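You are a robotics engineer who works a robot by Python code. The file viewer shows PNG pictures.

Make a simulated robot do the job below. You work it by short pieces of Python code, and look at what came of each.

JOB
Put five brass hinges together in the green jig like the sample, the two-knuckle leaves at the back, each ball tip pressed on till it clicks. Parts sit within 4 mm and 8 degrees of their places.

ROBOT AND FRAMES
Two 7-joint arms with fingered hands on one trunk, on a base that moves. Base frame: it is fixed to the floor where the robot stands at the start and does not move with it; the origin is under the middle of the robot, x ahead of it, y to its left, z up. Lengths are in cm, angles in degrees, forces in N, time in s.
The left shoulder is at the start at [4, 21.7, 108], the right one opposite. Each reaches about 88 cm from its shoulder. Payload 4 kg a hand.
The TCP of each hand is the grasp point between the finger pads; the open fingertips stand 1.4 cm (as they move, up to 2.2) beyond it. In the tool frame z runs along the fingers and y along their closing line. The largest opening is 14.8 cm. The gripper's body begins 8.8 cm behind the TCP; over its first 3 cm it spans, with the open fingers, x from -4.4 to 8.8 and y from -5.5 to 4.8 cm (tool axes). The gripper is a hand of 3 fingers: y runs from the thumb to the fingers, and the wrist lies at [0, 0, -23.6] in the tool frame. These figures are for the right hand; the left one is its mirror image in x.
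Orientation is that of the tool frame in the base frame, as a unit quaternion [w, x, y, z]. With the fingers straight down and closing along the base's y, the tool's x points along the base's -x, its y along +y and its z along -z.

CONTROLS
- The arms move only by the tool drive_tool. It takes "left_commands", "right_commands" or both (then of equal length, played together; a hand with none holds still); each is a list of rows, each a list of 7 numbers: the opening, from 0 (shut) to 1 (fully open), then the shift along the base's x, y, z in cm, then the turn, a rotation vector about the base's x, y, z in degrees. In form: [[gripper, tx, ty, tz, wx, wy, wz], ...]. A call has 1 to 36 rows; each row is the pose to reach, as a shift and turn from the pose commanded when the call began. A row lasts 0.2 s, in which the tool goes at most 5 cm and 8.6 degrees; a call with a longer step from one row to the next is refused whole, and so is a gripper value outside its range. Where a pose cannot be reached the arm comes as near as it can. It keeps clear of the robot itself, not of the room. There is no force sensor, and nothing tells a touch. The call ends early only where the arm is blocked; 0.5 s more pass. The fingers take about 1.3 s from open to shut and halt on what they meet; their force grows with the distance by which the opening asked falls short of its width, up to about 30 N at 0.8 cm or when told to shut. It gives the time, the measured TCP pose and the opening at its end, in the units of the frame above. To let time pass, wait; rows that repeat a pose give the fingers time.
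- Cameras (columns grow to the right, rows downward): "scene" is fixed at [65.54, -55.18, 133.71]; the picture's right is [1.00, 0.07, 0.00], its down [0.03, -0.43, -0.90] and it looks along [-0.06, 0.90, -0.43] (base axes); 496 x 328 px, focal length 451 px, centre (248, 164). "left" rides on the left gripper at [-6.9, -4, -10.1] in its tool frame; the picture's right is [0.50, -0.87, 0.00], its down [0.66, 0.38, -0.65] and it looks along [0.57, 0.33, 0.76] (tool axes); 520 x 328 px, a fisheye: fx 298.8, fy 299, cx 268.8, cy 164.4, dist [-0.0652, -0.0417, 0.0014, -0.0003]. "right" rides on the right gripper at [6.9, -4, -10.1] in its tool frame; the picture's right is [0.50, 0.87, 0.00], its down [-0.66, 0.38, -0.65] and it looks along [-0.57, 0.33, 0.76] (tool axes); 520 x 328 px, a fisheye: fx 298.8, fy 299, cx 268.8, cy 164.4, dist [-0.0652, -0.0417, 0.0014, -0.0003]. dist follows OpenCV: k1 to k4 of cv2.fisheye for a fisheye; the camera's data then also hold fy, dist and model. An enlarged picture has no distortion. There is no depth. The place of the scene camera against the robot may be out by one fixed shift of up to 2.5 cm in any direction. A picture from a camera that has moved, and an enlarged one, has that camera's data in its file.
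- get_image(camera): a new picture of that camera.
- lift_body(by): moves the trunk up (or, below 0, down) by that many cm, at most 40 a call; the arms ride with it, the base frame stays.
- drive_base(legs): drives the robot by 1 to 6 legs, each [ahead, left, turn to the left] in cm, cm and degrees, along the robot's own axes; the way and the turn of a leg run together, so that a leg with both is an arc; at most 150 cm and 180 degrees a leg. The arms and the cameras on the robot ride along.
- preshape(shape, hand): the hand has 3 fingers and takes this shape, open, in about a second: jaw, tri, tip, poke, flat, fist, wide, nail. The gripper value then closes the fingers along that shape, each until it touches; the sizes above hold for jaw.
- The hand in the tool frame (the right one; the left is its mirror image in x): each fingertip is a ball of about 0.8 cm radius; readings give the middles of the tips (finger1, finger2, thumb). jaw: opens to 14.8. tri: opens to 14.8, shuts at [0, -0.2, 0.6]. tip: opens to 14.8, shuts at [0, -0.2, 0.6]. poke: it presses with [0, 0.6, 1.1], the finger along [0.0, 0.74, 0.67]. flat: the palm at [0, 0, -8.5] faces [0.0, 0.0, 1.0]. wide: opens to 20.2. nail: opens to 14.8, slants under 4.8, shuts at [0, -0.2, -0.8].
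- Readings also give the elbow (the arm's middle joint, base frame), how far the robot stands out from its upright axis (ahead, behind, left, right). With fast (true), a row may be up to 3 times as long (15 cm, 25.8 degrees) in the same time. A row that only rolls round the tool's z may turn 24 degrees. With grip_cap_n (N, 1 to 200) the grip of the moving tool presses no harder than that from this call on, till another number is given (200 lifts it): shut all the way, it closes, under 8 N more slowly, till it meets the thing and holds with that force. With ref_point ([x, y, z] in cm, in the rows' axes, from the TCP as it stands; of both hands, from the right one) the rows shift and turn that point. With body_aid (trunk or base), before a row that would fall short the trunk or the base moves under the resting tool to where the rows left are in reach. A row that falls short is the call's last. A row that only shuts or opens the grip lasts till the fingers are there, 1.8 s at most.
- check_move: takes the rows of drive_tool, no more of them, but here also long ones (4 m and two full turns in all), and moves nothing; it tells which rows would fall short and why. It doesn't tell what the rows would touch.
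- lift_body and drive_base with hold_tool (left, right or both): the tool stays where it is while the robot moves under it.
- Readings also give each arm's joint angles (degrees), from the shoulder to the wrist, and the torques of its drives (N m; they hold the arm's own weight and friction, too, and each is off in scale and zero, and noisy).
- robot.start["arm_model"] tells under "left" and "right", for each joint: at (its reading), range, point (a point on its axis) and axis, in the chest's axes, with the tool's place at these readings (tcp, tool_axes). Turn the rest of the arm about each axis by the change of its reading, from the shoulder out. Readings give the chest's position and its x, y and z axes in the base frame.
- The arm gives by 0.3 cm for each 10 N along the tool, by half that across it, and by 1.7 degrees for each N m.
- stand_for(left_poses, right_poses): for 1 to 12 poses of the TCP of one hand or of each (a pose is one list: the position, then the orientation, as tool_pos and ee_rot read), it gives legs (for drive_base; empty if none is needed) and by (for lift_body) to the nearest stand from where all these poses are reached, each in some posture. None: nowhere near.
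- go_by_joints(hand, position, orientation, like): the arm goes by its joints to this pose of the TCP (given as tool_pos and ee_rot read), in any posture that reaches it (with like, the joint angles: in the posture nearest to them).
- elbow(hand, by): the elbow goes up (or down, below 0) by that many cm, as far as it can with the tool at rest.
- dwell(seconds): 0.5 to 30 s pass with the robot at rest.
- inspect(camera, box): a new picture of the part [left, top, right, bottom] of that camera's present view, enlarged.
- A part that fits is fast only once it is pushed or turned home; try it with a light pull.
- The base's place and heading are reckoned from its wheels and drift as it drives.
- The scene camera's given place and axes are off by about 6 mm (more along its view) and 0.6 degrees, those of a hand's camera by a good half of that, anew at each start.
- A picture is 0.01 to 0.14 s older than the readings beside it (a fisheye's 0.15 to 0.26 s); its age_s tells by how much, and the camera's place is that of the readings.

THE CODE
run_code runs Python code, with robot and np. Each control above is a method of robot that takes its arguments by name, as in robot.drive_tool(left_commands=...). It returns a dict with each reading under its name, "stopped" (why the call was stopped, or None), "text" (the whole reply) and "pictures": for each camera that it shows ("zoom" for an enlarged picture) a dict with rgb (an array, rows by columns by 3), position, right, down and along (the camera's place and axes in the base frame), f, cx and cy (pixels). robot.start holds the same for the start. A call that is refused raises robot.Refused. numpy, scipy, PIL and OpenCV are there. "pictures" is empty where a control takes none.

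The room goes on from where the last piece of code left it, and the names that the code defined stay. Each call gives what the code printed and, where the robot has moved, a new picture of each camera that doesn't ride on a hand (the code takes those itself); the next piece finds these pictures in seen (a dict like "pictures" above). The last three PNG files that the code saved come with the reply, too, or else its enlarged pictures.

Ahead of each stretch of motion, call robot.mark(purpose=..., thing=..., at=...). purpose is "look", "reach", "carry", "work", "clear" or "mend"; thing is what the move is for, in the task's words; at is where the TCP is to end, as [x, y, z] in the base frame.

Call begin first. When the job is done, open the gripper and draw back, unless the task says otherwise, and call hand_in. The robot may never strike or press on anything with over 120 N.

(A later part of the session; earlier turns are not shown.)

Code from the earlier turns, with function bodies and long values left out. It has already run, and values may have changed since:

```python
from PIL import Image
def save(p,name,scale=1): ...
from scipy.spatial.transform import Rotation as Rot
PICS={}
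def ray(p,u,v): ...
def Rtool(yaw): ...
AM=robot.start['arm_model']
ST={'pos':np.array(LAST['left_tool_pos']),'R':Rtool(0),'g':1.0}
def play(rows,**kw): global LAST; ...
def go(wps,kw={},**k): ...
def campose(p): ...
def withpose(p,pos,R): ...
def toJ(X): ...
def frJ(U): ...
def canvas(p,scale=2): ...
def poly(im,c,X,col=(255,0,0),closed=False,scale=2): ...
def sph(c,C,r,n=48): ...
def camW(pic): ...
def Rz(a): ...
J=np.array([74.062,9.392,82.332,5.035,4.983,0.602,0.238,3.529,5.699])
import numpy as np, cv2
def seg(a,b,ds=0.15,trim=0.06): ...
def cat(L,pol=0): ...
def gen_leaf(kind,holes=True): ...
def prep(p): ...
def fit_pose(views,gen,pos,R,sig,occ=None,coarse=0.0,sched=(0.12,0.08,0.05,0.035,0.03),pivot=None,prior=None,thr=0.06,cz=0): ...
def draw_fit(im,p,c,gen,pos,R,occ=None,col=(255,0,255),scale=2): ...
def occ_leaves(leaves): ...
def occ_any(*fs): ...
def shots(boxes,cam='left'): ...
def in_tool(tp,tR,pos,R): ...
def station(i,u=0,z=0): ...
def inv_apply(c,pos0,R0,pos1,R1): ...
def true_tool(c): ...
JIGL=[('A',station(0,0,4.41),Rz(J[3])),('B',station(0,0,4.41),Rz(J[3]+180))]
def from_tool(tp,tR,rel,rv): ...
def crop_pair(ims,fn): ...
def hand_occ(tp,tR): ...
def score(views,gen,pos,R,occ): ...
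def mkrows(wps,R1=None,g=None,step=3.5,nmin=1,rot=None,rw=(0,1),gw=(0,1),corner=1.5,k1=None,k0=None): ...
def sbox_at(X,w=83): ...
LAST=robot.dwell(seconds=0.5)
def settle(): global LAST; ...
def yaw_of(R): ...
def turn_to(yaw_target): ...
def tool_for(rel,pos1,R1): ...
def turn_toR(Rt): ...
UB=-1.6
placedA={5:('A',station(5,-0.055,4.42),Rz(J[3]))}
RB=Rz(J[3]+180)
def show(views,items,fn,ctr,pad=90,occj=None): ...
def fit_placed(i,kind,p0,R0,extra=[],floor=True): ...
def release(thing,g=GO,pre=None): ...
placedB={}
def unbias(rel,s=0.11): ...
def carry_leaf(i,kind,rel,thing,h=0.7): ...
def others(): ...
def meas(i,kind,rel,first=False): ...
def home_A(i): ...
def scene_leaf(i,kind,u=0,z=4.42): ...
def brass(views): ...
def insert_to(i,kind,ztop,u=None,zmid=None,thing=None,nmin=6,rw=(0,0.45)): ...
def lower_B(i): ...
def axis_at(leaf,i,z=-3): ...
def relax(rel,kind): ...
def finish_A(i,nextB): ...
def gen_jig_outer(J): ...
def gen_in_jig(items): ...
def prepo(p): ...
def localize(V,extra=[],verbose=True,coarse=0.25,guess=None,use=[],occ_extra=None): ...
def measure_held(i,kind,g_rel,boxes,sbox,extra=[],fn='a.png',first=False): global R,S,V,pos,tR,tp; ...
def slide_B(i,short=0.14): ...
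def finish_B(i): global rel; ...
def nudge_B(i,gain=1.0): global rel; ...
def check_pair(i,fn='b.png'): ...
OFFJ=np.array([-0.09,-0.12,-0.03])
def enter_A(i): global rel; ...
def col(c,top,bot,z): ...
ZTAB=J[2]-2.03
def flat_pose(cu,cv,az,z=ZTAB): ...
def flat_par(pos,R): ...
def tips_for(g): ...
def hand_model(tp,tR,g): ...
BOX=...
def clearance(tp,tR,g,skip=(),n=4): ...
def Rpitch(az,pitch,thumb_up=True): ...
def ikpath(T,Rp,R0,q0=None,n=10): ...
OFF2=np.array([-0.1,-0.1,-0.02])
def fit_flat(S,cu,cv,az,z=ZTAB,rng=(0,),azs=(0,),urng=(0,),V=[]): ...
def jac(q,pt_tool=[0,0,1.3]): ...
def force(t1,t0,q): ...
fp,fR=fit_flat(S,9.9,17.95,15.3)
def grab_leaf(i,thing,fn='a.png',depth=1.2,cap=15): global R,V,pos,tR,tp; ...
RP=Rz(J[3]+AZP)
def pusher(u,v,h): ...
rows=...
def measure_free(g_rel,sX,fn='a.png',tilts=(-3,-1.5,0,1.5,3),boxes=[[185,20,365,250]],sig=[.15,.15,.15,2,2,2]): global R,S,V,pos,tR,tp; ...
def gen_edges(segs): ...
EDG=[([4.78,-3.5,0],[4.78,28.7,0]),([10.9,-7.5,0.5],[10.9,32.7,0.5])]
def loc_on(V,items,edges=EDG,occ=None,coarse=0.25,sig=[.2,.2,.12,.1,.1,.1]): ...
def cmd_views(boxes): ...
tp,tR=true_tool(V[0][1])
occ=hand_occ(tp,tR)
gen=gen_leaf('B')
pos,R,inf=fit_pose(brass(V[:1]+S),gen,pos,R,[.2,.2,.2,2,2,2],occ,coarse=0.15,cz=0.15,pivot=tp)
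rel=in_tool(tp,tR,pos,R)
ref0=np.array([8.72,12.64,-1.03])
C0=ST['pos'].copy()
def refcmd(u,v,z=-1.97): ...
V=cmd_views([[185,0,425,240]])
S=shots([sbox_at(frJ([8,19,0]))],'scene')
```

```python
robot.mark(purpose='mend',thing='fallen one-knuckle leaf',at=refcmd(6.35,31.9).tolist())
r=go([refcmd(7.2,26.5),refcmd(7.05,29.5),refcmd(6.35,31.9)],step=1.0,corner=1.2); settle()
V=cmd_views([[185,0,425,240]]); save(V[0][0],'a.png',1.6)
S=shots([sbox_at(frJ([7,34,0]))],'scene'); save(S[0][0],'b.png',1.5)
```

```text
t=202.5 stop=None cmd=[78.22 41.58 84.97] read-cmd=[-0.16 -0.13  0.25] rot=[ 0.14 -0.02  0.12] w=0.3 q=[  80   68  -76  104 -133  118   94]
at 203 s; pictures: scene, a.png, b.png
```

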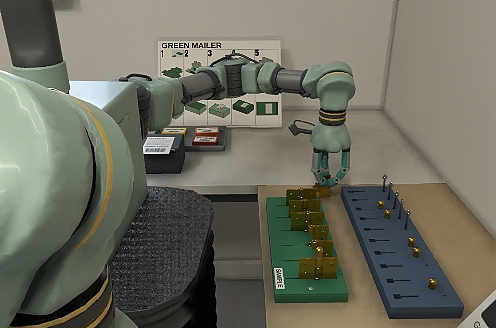

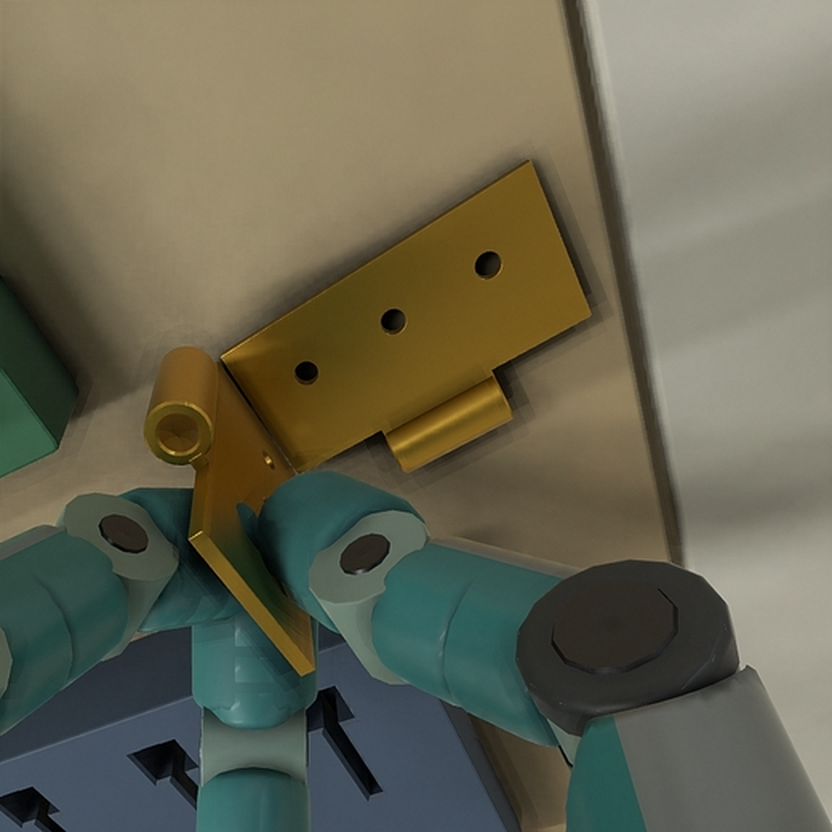

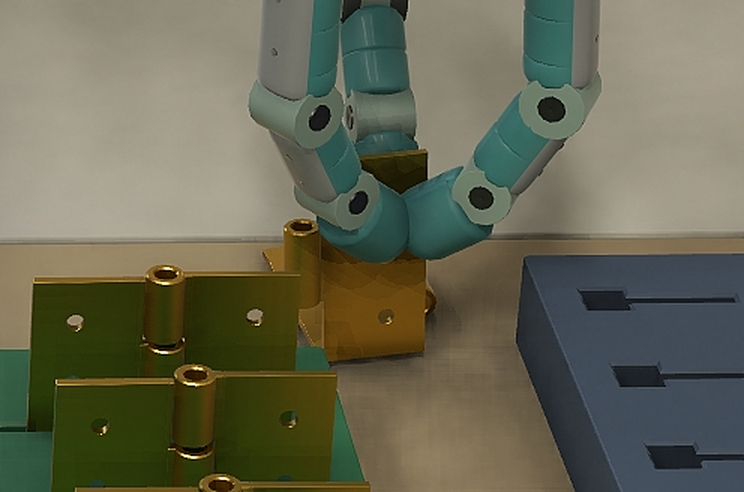

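```python
def carry_B_from(i,rel,zt_bottom=6.0,h=0.7,pre=None,thing='one-knuckle leaf',purpose='carry',rw=(0.18,0.88)):
    T,Rt=tool_for(rel,station(i,UB,6.0+h),RB); H=T-OFFJ; P0=ST['pos'].copy(); zt=H[2]+zt_bottom-h
    robot.mark(purpose=purpose,thing=thing,at=(H-[0,0,1.58+h]).tolist())
    P1=P0+(np.zeros(3) if pre is None else pre)
    rows=mkrows([[P1[0],P1[1],zt],[H[0],H[1],zt],H],rot=turn_toR(Rt),rw=rw,corner=[2.0,2.0],step=2.6,k0=3)
    return rows
def leaf_clear(rows,rel,skip=('table',),off=None):
    out=[]
    pts=np.array([[x,y,z] for x in np.linspace(0.55,3.4,6) for y in(0,) for z in np.linspace(0,-6,7)]+[[x,y,z] for x,y in((-.475,0),(0,.475),(0,-.475)) for z in(-1.9,-4.1)])
    for r_ in rows:
        g=from_tool(ST['pos']+OFF2+r_[1:4],Rot.from_rotvec(np.radians(r_[4:]))*ST['R'],*rel); C=toJ(g[0]+g[1].apply(pts))
        out.append(min((round(float(np.linalg.norm(np.maximum(np.maximum(np.array(lo)-C,C-np.array(hi)),0),axis=1).min()),1),k) for k,(lo,hi) in BOX.items() if k not in skip))
    return out
BOX['h2']=([0,9.88,0],[3.5,10.12,4.43]); BOX['h1']=([0,4.88,0],[3.5,5.12,4.43])
rows=carry_B_from(2,rel,pre=np.array([0.2,-0.6,0])); print(len(rows),leaf_clear(rows,rel))
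assert min(c[0] for c in leaf_clear(rows,rel))>0.4
play(rows); settle(); print(LAST['left_fingertips'])
rel=meas(2,'B',rel,True)
```

```text
35 [(2.2, 'jig'), (2.3, 'jig'), (2.6, 'jig'), (2.7, 'jig'), (3.2, 'jig'), (3.9, 'tray'), (4.8, 'tray'), (5.7, 'jig'), (5.6, 'h5'), (4.8, 'h5'), (3.9, 'h5'), (2.9, 'h5'), (2.1, 'h5'), (1.6, 'h5'), (1.5, 'h5'), (1.5, 'h5'), (1.8, 'h4'), (1.6, 'h4'), (1.6, 'h4'), (1.5, 'h4'), (1.6, 'h4'), (1.7, 'k3'), (1.6, 'h3'), (1.6, 'h3'), (1.6, 'h3'), (1.8, 'k3'), (2.6, 'k2'), (2.0, 'k2'), (1.7, 'k2'), (1.4, 'k2'), (0.7, 'k2'), (0.6, 'k2'), (0.6, 'k2'), (0.6, 'k2'), (0.6, 'k2')]
t=210.3 stop=None cmd=[69.17 19.28 87.48] read-cmd=[-0.12 -0.26  0.18] rot=[-0.11  0.11  0.4 ] w=0.3 q=[  95   49  -90  136 -121  107  -34]
[[-0.39, 0.43, 0.53], [0.68, 0.4, 0.48], [0.05, -0.89, 0.6]]
loc [-0.09  0.12  0.11 -0.09  0.05 -0.11] [(68, 76), (60, 94), (48, 66), (94, 144), (80, 156)]
tool-cmd [-0.001 -0.241 -0.136] [-0.04  0.    0.43]
[0.41 0.54 0.54 0.56 0.56 0.56 0.56] [(142, 193), (177, 220)] (array([ 2.476, -0.246,  1.274]), array([  -3.85,    4.36, -177.68]))
top [-1.543 -0.112  6.561] bottom knuckle [-1.576 -0.062  0.562] bottom outer [-4.98  -0.107  0.58 ] tilt [0.48 0.31 0.75]
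at 211 s; pictures: scene, a.png
```

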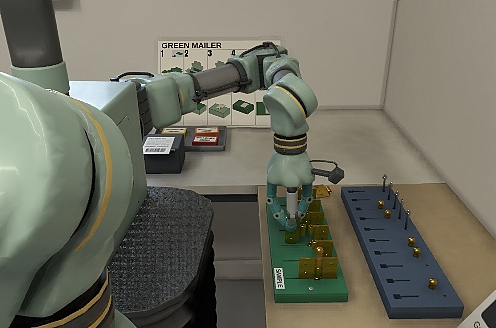

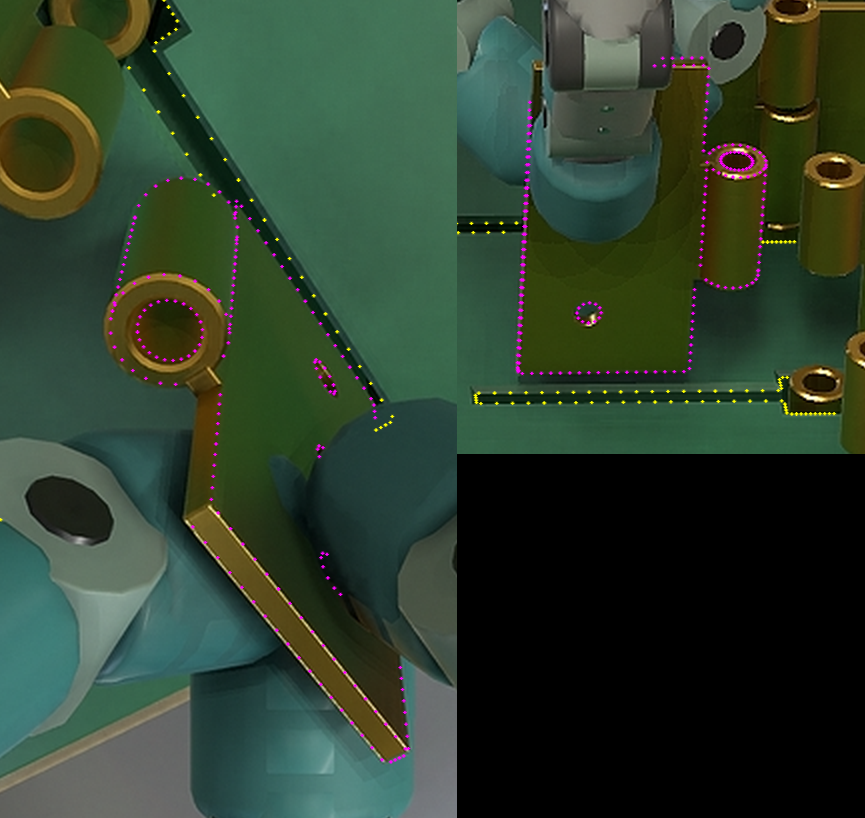

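```python
insert_to(2,'B',5.7,zmid=6.3,nmin=6,rw=(0,0.4)); r0=rel; rel=meas(2,'B',rel)
assert toJ(pos)[2]<5.87 and rel[0][2]-r0[0][2]<0.15
lower_B(2); rel=meas(2,'B',rel)
assert abs(toJ(pos)[2]-4.43)<0.15
placedA[2]=fit_placed(2,*placedA[2],extra=[('B',pos,R),placedA[1]])
slide_B(2,0.04); rel=meas(2,'B',rel)
placedA[2]=fit_placed(2,*placedA[2],extra=[('B',pos,R),placedA[1]])
print('B-A',(axis_at(('B',pos,R),2)-axis_at(placedA[2],2)).round(3))
```

```text
t=212.6 stop=None cmd=[69.11 19.41 86.61] read-cmd=[-0.09 -0.1   0.24] rot=[-0.1  -0.03  0.46] w=0.3 q=[  94   50  -90  136 -122  106  -34]
loc [-0.15 -0.01  0.03 -0.11  0.03 -0.08] [(54, 92), (63, 80), (50, 69), (94, 144)]
tool-cmd [ 0.059 -0.107 -0.057] [ 0.02 -0.03  0.4 ]
[0.56 0.56 0.56] [(126, 172), (167, 193)] (array([ 2.44 , -0.22 ,  1.253]), array([  -3.2 ,    2.49, -178.1 ]))
top [-1.563  0.152  5.756] bottom knuckle [-1.517  0.031 -0.243] bottom outer [-4.922  0.056 -0.27 ] tilt [-1.15 -0.45 -0.42]
t=214.5 stop=None cmd=[69.12 19.37 85.3 ] read-cmd=[-0.32 -0.09  0.26] rot=[-0.1  -0.03  0.46] w=0.3 q=[  93   50  -91  137 -124  104  -34]
loc [-0.01  0.02 -0.01 -0.11  0.03 -0.03] [(42, 77), (64, 91), (35, 60), (96, 141)]
tool-cmd [-0.077 -0.142 -0.021] [ 0.03 -0.14  0.43]
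[0.57 0.57 0.57] [(102, 155), (120, 156)] (array([ 2.435, -0.213,  1.238]), array([  -3.11,    3.03, -177.84]))
top [-1.709  0.093  4.476] bottom knuckle [-1.644  0.01  -1.523] bottom outer [-5.049  0.017 -1.56 ] tilt [-0.8  -0.62 -0.12]
A [(83, 149), (189, 217)] top [0.053 0.012 4.41 ] bottom knuckle [ 0.052  0.023 -1.59 ] bottom outer [ 3.457  0.06  -1.591] tilt [0.1  0.01 0.62]
slide [ 1.686  0.102 -0.037]
t=216.6 stop=None cmd=[70.8  19.47 85.27] read-cmd=[-0.22 -0.04  0.12] rot=[-0.1  -0.03  0.34] w=0.3 q=[  93   50  -92  133 -124  104  -37]
loc [-0.09 -0.04  0.04 -0.06  0.07 -0.03] [(35, 99), (59, 81), (52, 99), (96, 165)]
tool-cmd [-0.002 -0.081 -0.07 ] [-0.12 -0.14  0.48]
[0.56 0.57 0.57] [(65, 80), (82, 101)] (array([ 2.471, -0.207,  1.235]), array([  -4.01,    1.56, -177.49]))
top [0.098 0.111 4.388] bottom knuckle [ 0.097 -0.088 -1.609] bottom outer [-3.308 -0.102 -1.608] tilt [-1.9   0.01  0.25]
A [(137, 191), (162, 180)] top [0.079 0.034 4.382] bottom knuckle [ 0.08   0.033 -1.618] bottom outer [ 3.485  0.1   -1.617] tilt [-0.01 -0.01  1.12]
B-A [ 0.017 -0.022  0.008]
at 217 s; pictures: scene, a.png
```

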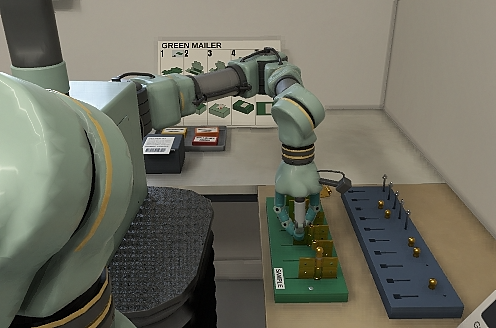

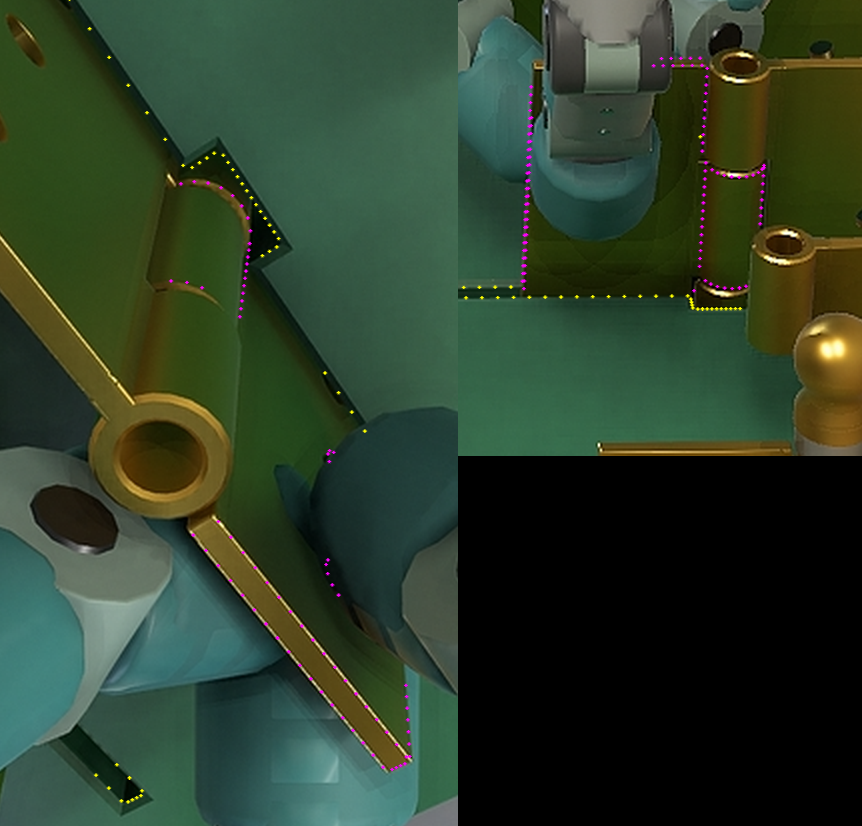

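```python
release('one-knuckle leaf',g=0.15)
P0=ST['pos'].copy(); Tg=frJ([6.5,35.0,9]); Tt=frJ([14.5,32.3,2.0])
def rows_to(wps):
    return [[0.3,*(np.array(p)-P0).tolist(),*rv] for p,rv in wps]
for yw in (-80,-72,272,280):
    rv=[0,0,yw-yaw_of(ST['R'])]; half=[0,0,rv[2]/2]
    rows=rows_to([(P0+[0,0,7],[0,0,0]),((Tg+P0)/2+[0,0,3],half),(Tg,rv),(frJ([6.5,35,-0.6]),rv),(frJ([6.5,35,4]),rv),(Tt+[0,0,2],rv),(Tt,rv)])
    print(yw,robot.check_move(left_commands=rows)['text'].split('\n')[0])
```

```text
t=218.3 stop=None cmd=[70.8  19.47 85.27] read-cmd=[-0.21 -0.03  0.11] rot=[-0.1  -0.03  0.46] w=2.29 q=[  93   50  -92  133 -124  104  -37]
-80 left hand would fall short: row 3, 4, 5, 6, 7 (row 3: joint 7 at its end (1 is at the shoulder); short by 1.3 cm and 4.0 degrees; another posture of the arm reaches the last pose; with body_aid the robot looks for a place from which the rows are in reach)
-72 every row is in reach
272 every row is in reach
280 every row is in reach
at 218 s; pictures: scene
```

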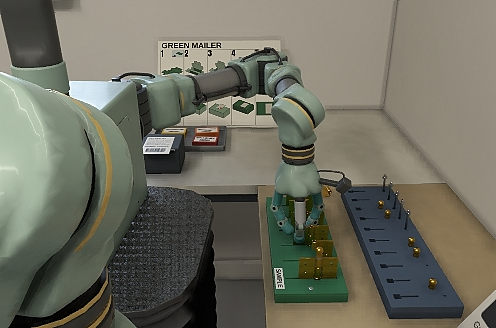

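```python
import inspect as _i
r=robot.get_image(camera='scene'); save(r['pictures']['scene'],'a.png',2)
r=robot.get_image(camera='left'); save(r['pictures']['left'],'b.png',2)
print(LAST['text'])
```

```text
time: 218.3
left_tool_pos: [70.59, 19.44, 85.38]
left_ee_rot: [0.023, -0.025, 0.999, -0.024]
left_grip_width: 2.29
left_shape: jaw
left_fingertips: [[-1.52, 0.99, 0.62], [1.71, 0.93, 0.59], [-0.03, -1.94, 0.68]]
left_joint angles: [92.8, 49.8, -91.7, 133.1, -123.5, 104.0, -36.6]
left_joint torques: [13.33, -0.26, 6.27, 0.11, -0.1, -0.09, 0.07]
left_elbow: [63.22, 47.92, 109.72]
right_tool_pos: [55.17, -38.59, 102.77]
right_ee_rot: [-0.002, 0.0, 1.0, 0.0]
right_grip_width: 14.77
right_shape: jaw
right_fingertips: [[7.1, 4.1, 0.62], [-7.1, 4.12, 0.65], [-0.01, -8.18, 0.62]]
right_joint angles: [133.7, 86.6, -87.6, 136.2, -125.5, 163.5, 75.7]
right_joint torques: [4.07, -9.56, 4.37, -3.21, -0.09, 0.03, 0.14]
right_elbow: [40.98, -57.58, 111.84]
left joints allow a turn about the tool's z of: [140.0, -240.0]
trunk travel left (down, up): [-25.0, 25.6]
robot x, y, heading: [33.22, -0.07, -0.1]
stands out: [46.6, 27.6, 54.0, 64.8]
chest position: [33.35, 0.0, 108.22]
chest axes: [[1.0, 0.0019, -0.003], [-0.0019, 1.0, 0.0007], [0.003, -0.0007, 1.0]]
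at 218 s; pictures: a.png, b.png
```

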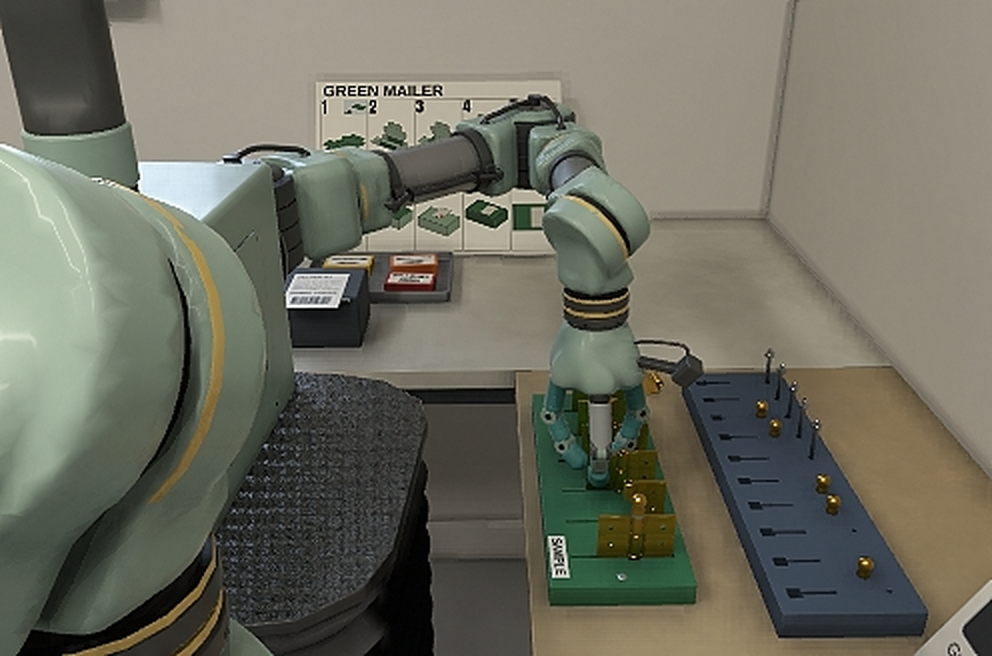

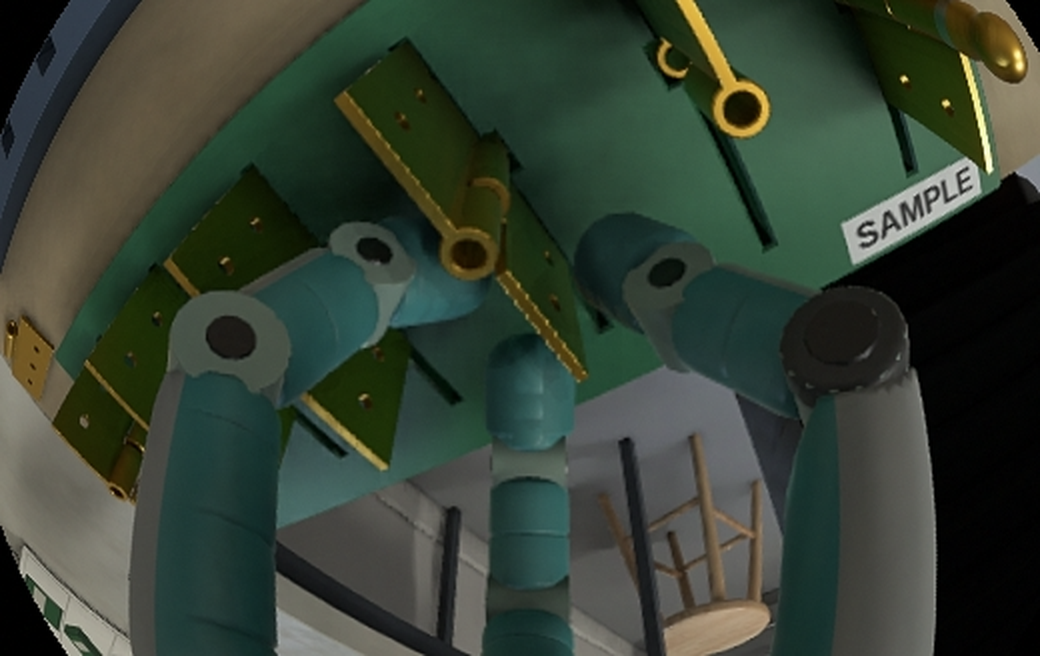

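```python
S=shots([sbox_at(frJ([7,35,-1.6]))],'scene'); save(S[0][0],'a.png',2)
fp,fR=fit_flat(S,8.2,35.1,5.5,rng=(-0.4,0,0.4),azs=(-6,0,6))
```

```text
flat [ 8.24 35.16 -1.55  6.36] 0.24 [(107, 148)]
at 218 s; pictures: a.png, c.png
```

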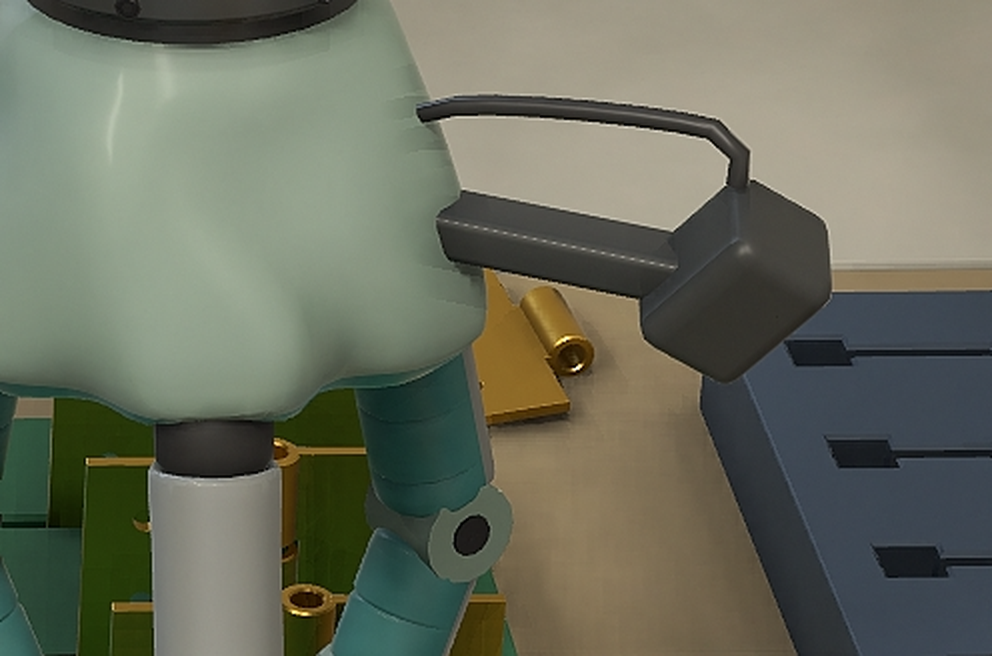

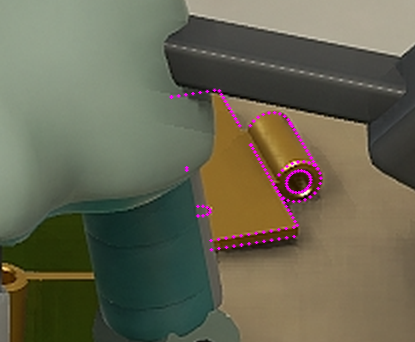

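```python
BOX['h2']=([-3.45,9.88,0],[3.5,10.12,4.43])
Cg=fp+fR.apply([1.5,0,-3]); print(toJ(Cg))
for yw in (-78.6,-75,-72):
    T=np.array([Cg[0],Cg[1],ZTAB+1.4])
    print(yw,clearance(T,Rtool(yw),0.324))
    rows=mkrows([ST['pos']+[0,0,7],[T[0],T[1],ST['pos'][2]+7],T],rot=turn_to(yw),rw=(0.2,0.8),corner=2.5,step=3.5)
    c=robot.check_move(left_commands=rows); print(len(rows),c['text'][:600])
```

```text
[ 6.75796895 34.99834296 -1.71282955]
-78.6 [('table', -0.0), ('tray', 0.22), ('jig', 4.15), ('h5', 4.2)]
20 every row is in reach
left fingertips at the last pose, as now bent (base frame): [[78.8, 43.3, 81.1], [78.0, 46.4, 81.1], [75.6, 44.3, 81.1]]
-75 [('tray', -0.02), ('table', -0.0), ('h5', 4.16), ('jig', 4.3)]
20 every row is in reach
left fingertips at the last pose, as now bent (base frame): [[78.8, 43.4, 81.1], [77.9, 46.4, 81.1], [75.6, 44.2, 81.1]]
-72 [('tray', -0.21), ('table', -0.0), ('jig', 4.08), ('h5', 4.15)]
20 every row is in reach
left fingertips at the last pose, as now bent (base frame): [[78.9, 43.5, 81.1], [77.8, 46.5, 81.1], [75.7, 44.1, 81.1]]
at 218 s; pictures: scene
```

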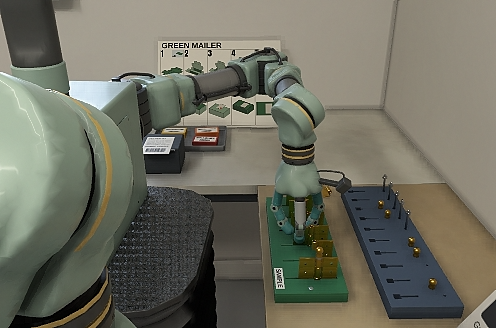

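```python
H=np.array([Cg[0],Cg[1],J[2]+4.0])-OFF2
robot.mark(purpose='mend',thing='fallen one-knuckle leaf',at=[float(Cg[0]),float(Cg[1]),float(ZTAB+1.4)])
P0=ST['pos'].copy()
rows=mkrows([P0+[0,0,6.5],[H[0]-1,H[1]-3,P0[2]+6.5],H],rot=turn_to(-78.6),g=0.33,gw=(0.35,0.9),rw=(0.25,0.95),corner=[2.0,3.0],step=3.5)
for r_ in rows:
    print(np.round(r_,1),clearance(ST['pos']+OFF2+r_[1:4],Rot.from_rotvec(np.radians(r_[4:]))*ST['R'],r_[0],n=2))
print(clearance(H,Rtool(-78.6),1.0))
```

```text
[ 0.2  0.   0.   0.2  0.   0.  -0. ] [('k2', -0.21), ('h2', 0.17)]
[ 0.2  0.   0.   1.5  0.   0.  -0. ] [('k2', -0.21), ('h2', 0.17)]
[ 0.2  0.   0.   3.9  0.   0.  -0. ] [('k2', 1.35), ('h2', 1.5)]
[ 0.2  0.2  0.8  6.2  0.   0.  -0. ] [('h2', 3.66), ('k2', 3.8)]
[ 0.2  0.9  3.3  6.5  0.1  0.  -1.5] [('h3', 3.63), ('k3', 3.79)]
[ 0.2  1.6  5.9  6.5  0.4  0.  -8.3] [('k3', 3.86), ('h3', 3.91)]
[  0.2   2.2   8.4   6.5   0.8   0.1 -16.6] [('h4', 3.63), ('k4', 3.65)]
[  0.2   2.9  10.9   6.5   1.2   0.1 -24.9] [('k4', 3.85), ('k5', 3.89)]
[  0.2   3.6  13.5   6.5   1.7   0.1 -33.2] [('h5', 3.69), ('k5', 3.73)]
[  0.2   4.3  16.    6.5   2.1   0.2 -41.5] [('h5', 3.86), ('k5', 3.9)]
[  0.2   4.9  18.5   6.5   2.5   0.2 -49.8] [('h5', 4.03), ('k5', 4.14)]
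[  0.3   5.6  21.    6.3   2.9   0.3 -58.1] [('h5', 5.24), ('k5', 5.31)]
[  0.3   6.2  23.1   4.9   3.3   0.3 -66.4] [('h5', 6.31), ('k5', 6.39)]
[  0.3   6.6  24.3   2.9   3.7   0.3 -74.6] [('tray', 4.66), ('jig', 6.04)]
[  0.3   6.8  25.    1.6   4.    0.4 -80. ] [('tray', 3.39), ('table', 5.3)]
[  0.3   6.9  25.3   1.    4.    0.4 -81. ] [('tray', 2.84), ('table', 4.72)]
[  0.3   7.   25.4   0.9   4.    0.4 -81. ] [('tray', 2.75), ('table', 4.63)]
[('tray', 2.12), ('table', 4.65), ('ball4', 5.24), ('jig', 5.31)]
at 218 s; pictures: none, as the robot has not moved
```

```python
play(rows)
r=robot.preshape(shape='nail',hand='left'); LAST=r; ST['g']=1.0
print(r['left_fingertips'],r['left_grip_width'],r['left_tool_pos'])
placedA[2],placedB[2]=check_pair(2)
S=shots([sbox_at(frJ([7,35,-1.6]))],'scene')
r=robot.get_image(camera='left'); save(r['pictures']['left'],'a.png',2)
```

```text
t=222.8 stop=None cmd=[77.75 44.83 86.18] read-cmd=[-0.26  0.07  0.22] rot=[0.31 0.19 0.3 ] w=4.95 q=[ 107   70 -109  100 -118  104 -172]
[[-6.97, 3.98, 0.58], [7.16, 4.11, 0.7], [-0.04, -8.16, 0.55]] 14.06 [77.5, 44.89, 86.42]
A [(171, 195)] top [ 5.90e-02 -1.00e-03  4.41e+00] bottom knuckle [ 0.063  0.012 -1.59 ] bottom outer [ 3.468  0.037 -1.587] tilt [ 0.13 -0.04  0.43]
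B [(118, 155)] top [ 0.097 -0.012  4.242] bottom knuckle [ 0.137  0.031 -1.758] bottom outer [-3.268  0.032 -1.78 ] tilt [ 0.41 -0.38 -0.01]
at 224 s; pictures: scene, b.png, a.png
```

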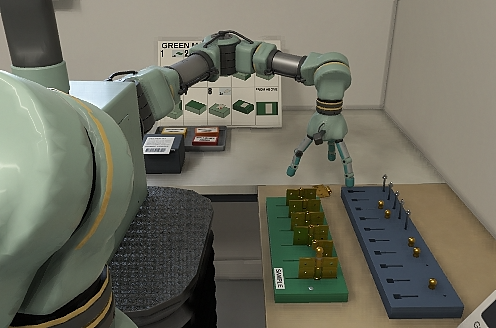

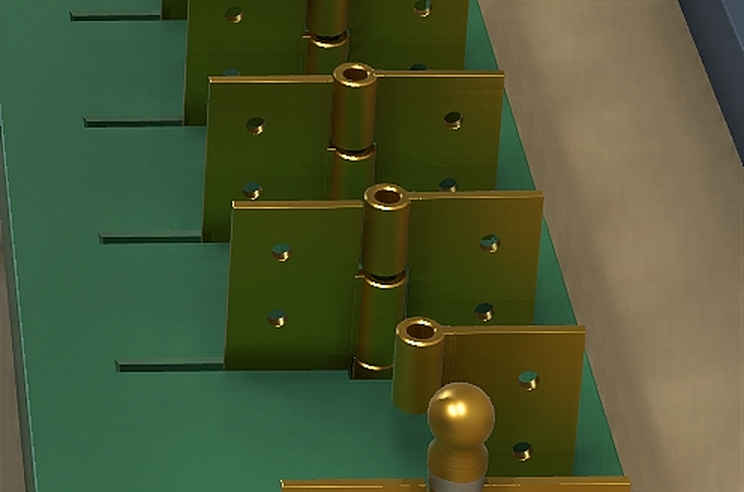

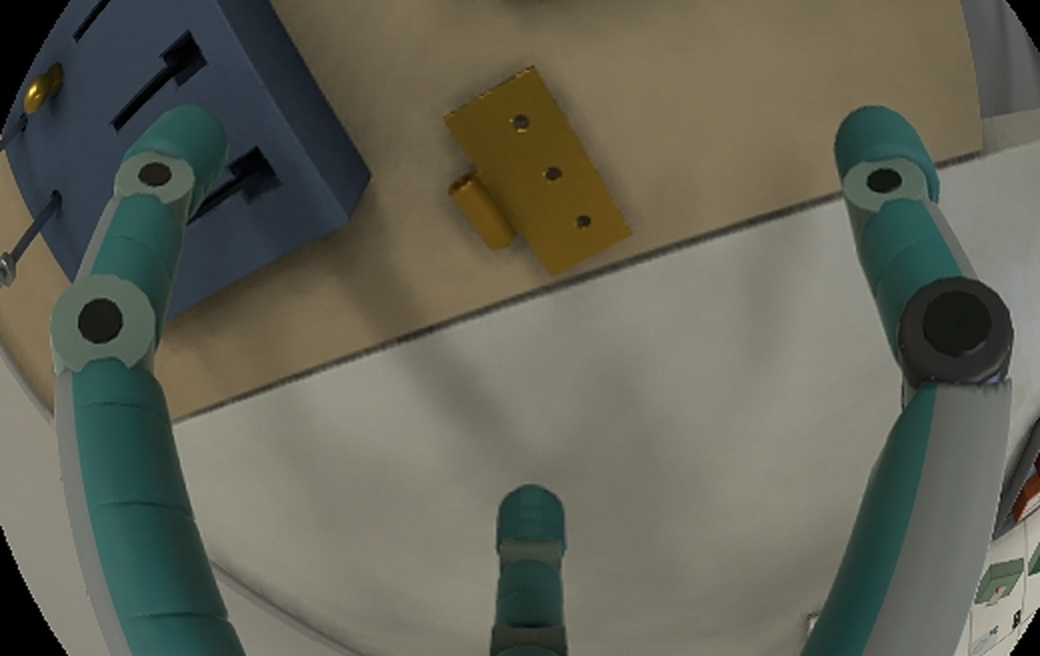

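```python
settle(); print(LAST['left_fingertips'],LAST['left_grip_width'],AM['left']['range'][-1],LAST["left joints allow a turn about the tool's z of"])
S=shots([sbox_at(frJ([7,35,-1.6]))],'scene'); V=cmd_views([[200,15,340,155]])
fp,fR=fit_flat(S,8.24,35.16,6.4)
fp2,fR2=fit_flat([],8.24,35.16,6.4,V=V)
fp3,fR3=fit_flat(S,8.24,35.16,6.4,V=V)
print(true_tool(PICS[list(PICS)[-1]])[0]-ST['pos'])
```

```text
Traceback (most recent call last):
  File "code96", line 1, in <module>
    settle(); print(LAST['left_fingertips'],LAST['left_grip_width'],AM['left']['range'][-1],LAST["left joints allow a turn about the tool's z of"])
                                                                                            ~~~~^^^^^^^^^^^^^^^^^^^^^^^^^^^^^^^^^^^^^^^^^^^^^^^^^^
KeyError: "left joints allow a turn about the tool's z of"
at 224 s; pictures: scene
```

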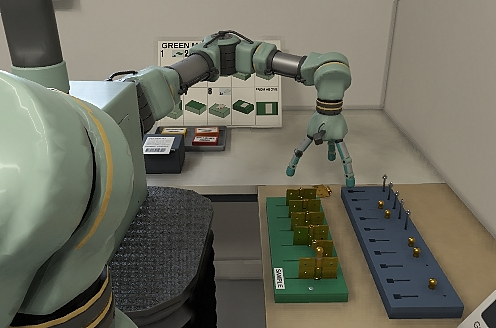

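```python
print(LAST['text'],AM['left']['range'][-1])
S=shots([sbox_at(frJ([7,35,-1.6]))],'scene'); V=cmd_views([[200,15,340,155]])
fp,fR=fit_flat(S,8.24,35.16,6.4)
fp2,fR2=fit_flat([],8.24,35.16,6.4,V=V)
fp3,fR3=fit_flat(S,8.24,35.16,6.4,V=V)
print(true_tool(camW(list(PICS)[-1]))[0]-ST['pos'])
```

```text
time: 224.3
left_tool_pos: [77.5, 44.89, 86.41]
left_ee_rot: [-0.003, 0.631, 0.775, 0.001]
left_grip_width: 14.71
left_shape: nail
left_fingertips: [[-7.12, 4.12, 0.7], [7.13, 4.07, 0.58], [-0.07, -8.18, 0.6]]
left_joint angles: [107.4, 70.5, -109.4, 100.3, -117.8, 104.2, -172.4]
left_joint torques: [11.65, -3.38, 7.24, -0.21, 0.01, -0.01, 0.05]
left_elbow: [51.55, 55.2, 111.58]
right_tool_pos: [55.09, -38.49, 102.92]
right_ee_rot: [-0.002, 0.0, 1.0, 0.0]
right_grip_width: 14.77
right_shape: jaw
right_fingertips: [[7.1, 4.1, 0.62], [-7.1, 4.12, 0.65], [-0.01, -8.18, 0.62]]
right_joint angles: [133.7, 86.6, -87.6, 136.2, -125.5, 163.5, 75.8]
right_joint torques: [3.9, -9.48, 4.4, -3.06, -0.08, 0.05, 0.12]
right_elbow: [40.98, -57.58, 111.84]
trunk travel left (down, up): [-25.0, 25.6]
robot x, y, heading: [33.22, -0.07, -0.1]
stands out: [51.2, 27.6, 62.1, 64.7]
chest position: [33.46, 0.04, 108.2]
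chest axes: [[1.0, 0.0019, -0.0028], [-0.0019, 1.0, -0.0001], [0.0028, 0.0001, 1.0]] [-172.0, 172.0]
flat [ 8.24 35.17 -1.56  6.58] 0.24 [(203, 284)]
flat [ 8.33 35.15 -1.57  6.43] 0.22 [(201, 283)]
flat [ 8.33 35.14 -1.55  6.43] 0.42 [(138, 284), (210, 283)]
[-0.22385503  0.12599196  0.1825185 ]
at 224 s; pictures: c.png
```

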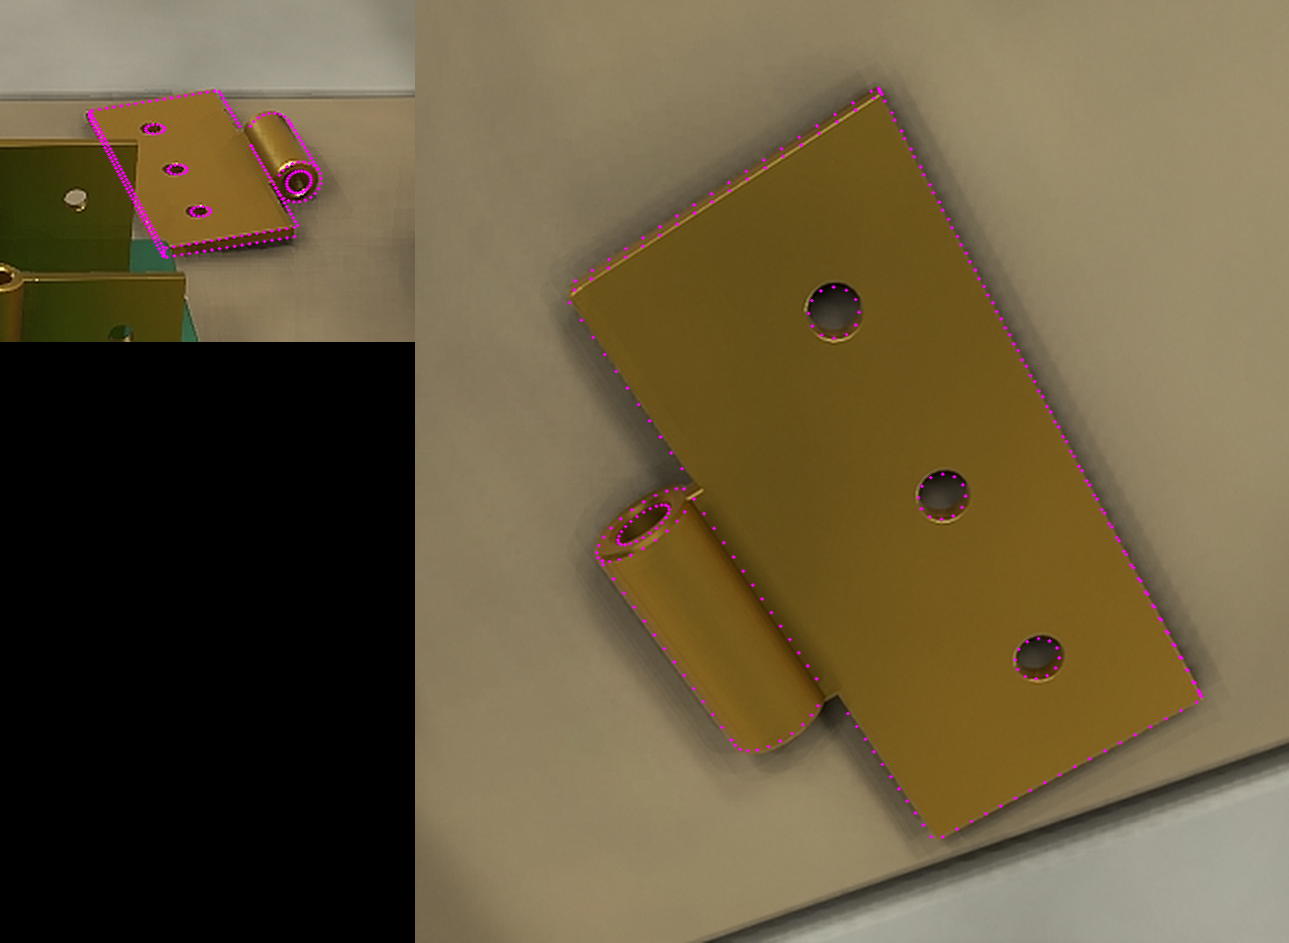

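```python
fp,fR=fp2,fR2
Cg=fp+fR.apply([1.33,0,-3]); T=np.array([Cg[0],Cg[1],ZTAB+2.3])-OFF2
robot.mark(purpose='mend',thing='fallen one-knuckle leaf',at=[float(Cg[0]),float(Cg[1]),float(ZTAB+1.4)])
rows=mkrows([T+[0,0,2.6],T],g=0.325,gw=(0,0.7),nmin=9,k0=6,k1=3,rot=[0,0,0.6])
for r_ in rows: print(np.round(r_,2),clearance(ST['pos']+OFF2+r_[1:4],Rot.from_rotvec(np.radians(r_[4:]))*ST['R'],r_[0],n=2))
```

```text
[ 0.89  0.    0.   -0.02  0.    0.    0.02] [('tray', 2.08), ('table', 4.61)]
[ 0.79  0.03  0.   -0.14  0.    0.    0.09] [('tray', 1.96), ('table', 4.49)]
[ 0.68  0.1   0.01 -0.44  0.    0.    0.18] [('tray', 1.7), ('table', 4.19)]
[ 0.57  0.19  0.02 -0.96  0.    0.    0.27] [('tray', 1.3), ('table', 3.67)]
[ 0.46  0.24  0.02 -1.66  0.    0.    0.36] [('tray', 0.91), ('table', 2.97)]
[ 0.36  0.26  0.02 -2.48  0.    0.    0.44] [('tray', 0.8), ('table', 2.15)]
[ 0.32  0.26  0.02 -3.24  0.    0.    0.53] [('tray', 0.54), ('table', 1.39)]
[ 0.32  0.26  0.02 -3.66  0.    0.    0.59] [('tray', 0.34), ('table', 0.97)]
[ 0.32  0.26  0.02 -3.73  0.    0.    0.6 ] [('tray', 0.28), ('table', 0.9)]
at 224 s; pictures: none, as the robot has not moved
```

```python
play(rows); settle(); T0=LAST['left_joint torques']; print(LAST['left_fingertips'],LAST['left_grip_width'],T0)
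S=shots([sbox_at(frJ([7,35,-1.0]))],'scene'); V=cmd_views([[150,40,390,280]]); save(S[0][0],'a.png',2); save(V[0][0],'b.png',2)
fp2,fR2=fit_flat([],8.33,35.15,6.4,V=V)
```

```text
t=227.5 stop=None cmd=[78.01 44.86 82.45] read-cmd=[-0.11 -0.15  0.09] rot=[-0.19  0.31  0.09] w=4.86 q=[ 102   70 -109   99 -117   98 -169]
[[-2.81, 1.68, -0.88], [2.69, 1.65, -0.87], [-0.05, -3.19, -0.76]] 4.84 [12.01, -1.96, 7.06, -0.11, -0.01, 0.02, 0.06]
flat [ 8.24 35.28 -1.56  6.34] 0.24 [(217, 258)]
at 228 s; pictures: scene, a.png, b.png, c.png
```

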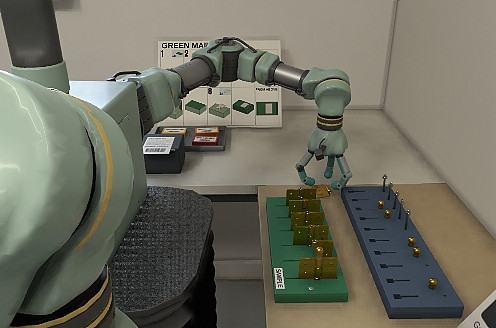

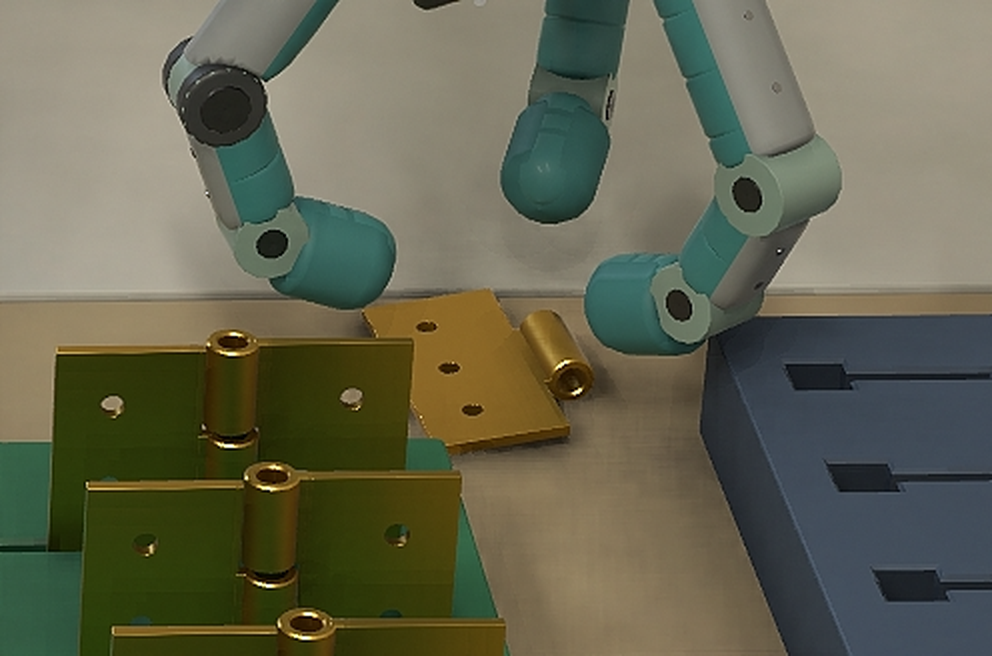

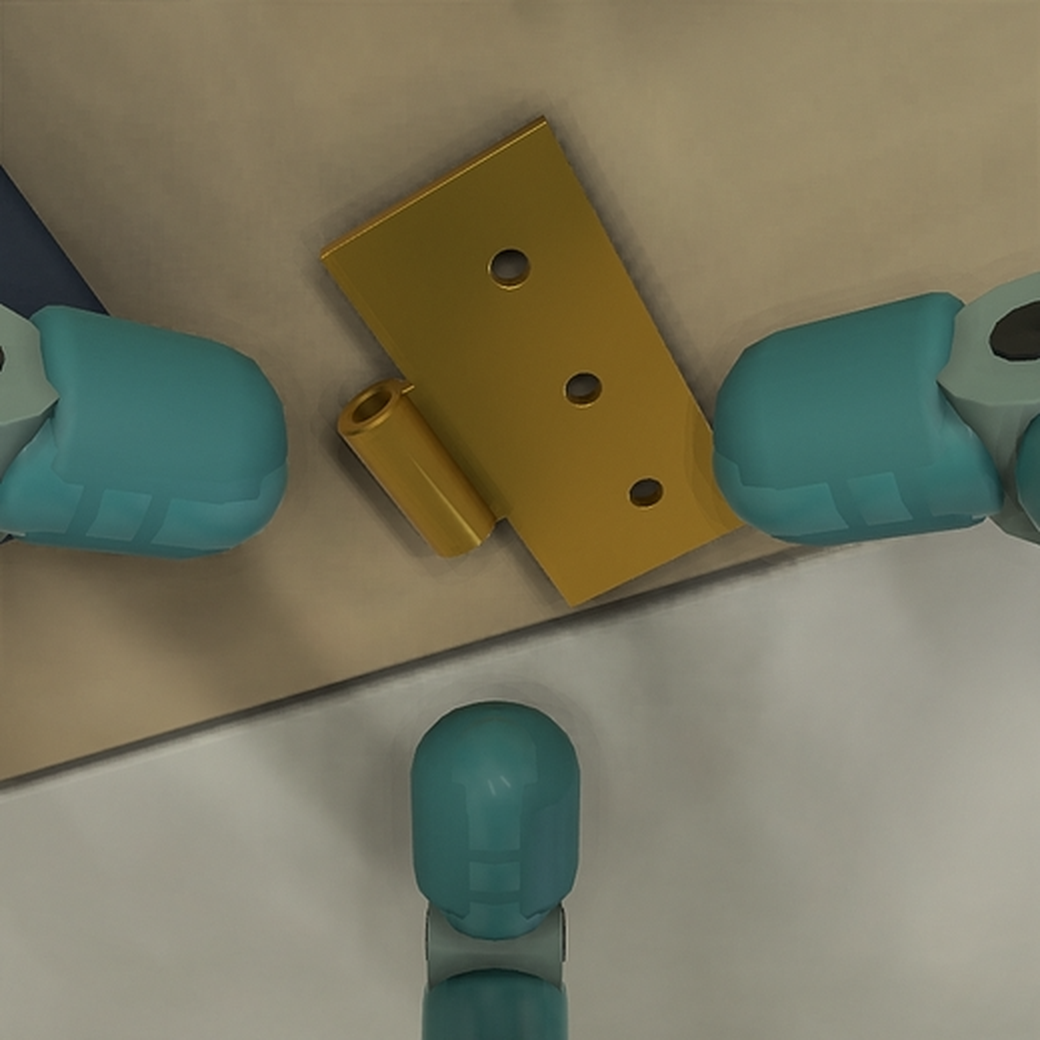

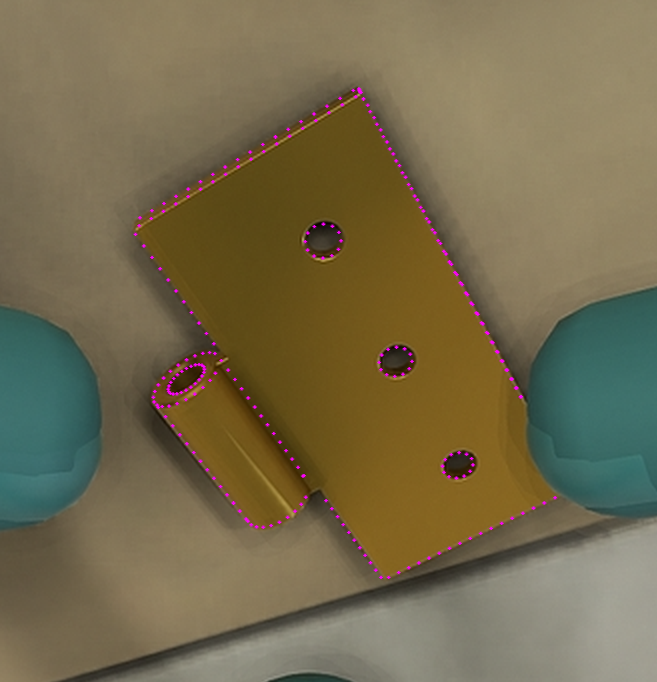

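```python
tp=V[0][1]; tp,tR=true_tool(V[0][1]); c=S[0][1]
def on_plane(c,u,v,P,n):
    o,d=ray(c,u,v); return o+d*((P-o)@n)/(d@n)
tips=np.array(LAST['left_fingertips'])
W_=tp+tR.apply(tips); print(toJ(W_).round(2), toJ(tp))
k=int(np.argmin(W_[:,1])); d=W_[k]-tp; d[2]=0; d/=np.linalg.norm(d); l=np.cross(d,[0,0,1]); print(Rz(-J[3]).apply(d),Rz(-J[3]).apply(l))
for nm,(u,v),off in (('dist near face',(679,305),0.8),('mid near face',(745,194),1.0),('mid far face',(815,168),-1.0),('link back far',(762,305),-0.7),('link back far2',(805,235),-0.7),('tip',(630,305),0)):
    X=on_plane(c,u/2,v/2,tp+l*off,l); print(nm,'radial',round((X-tp)@d,2),'h over TCP',round(X[2]-tp[2],2),toJ(X).round(2))
im=canvas(S[0][0])
for w in W_: poly(im,c,sph(c,w,0.8),closed=True)
poly(im,c,frJ([[10.9,25,0.5],[10.9,33,0.5],[20,33,0.5]]),(255,255,0))
Image.fromarray(im).save('a.png')
```

```text
[[ 9.03 32.42  1.15]
 [ 8.33 37.87  1.12]
 [ 3.86 34.56  1.05]] [ 7.01579452 34.99712677  0.27      ]
[ 0.61627835 -0.78752841  0.        ] [-0.78752841 -0.61627835  0.        ]
dist near face radial 5.2 h over TCP 1.94 [ 9.59 30.41  2.21]
mid near face radial 6.69 h over TCP 5.09 [10.35 29.11  5.36]
mid far face radial 6.77 h over TCP 5.05 [11.98 30.28  5.32]
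link back far radial 6.07 h over TCP 1.8 [11.31 30.65  2.07]
link back far2 radial 6.93 h over TCP 3.73 [11.84 29.97  4.  ]
tip radial 3.32 h over TCP 0.88 [ 9.06 32.38  1.15]
at 228 s; pictures: a.png
```

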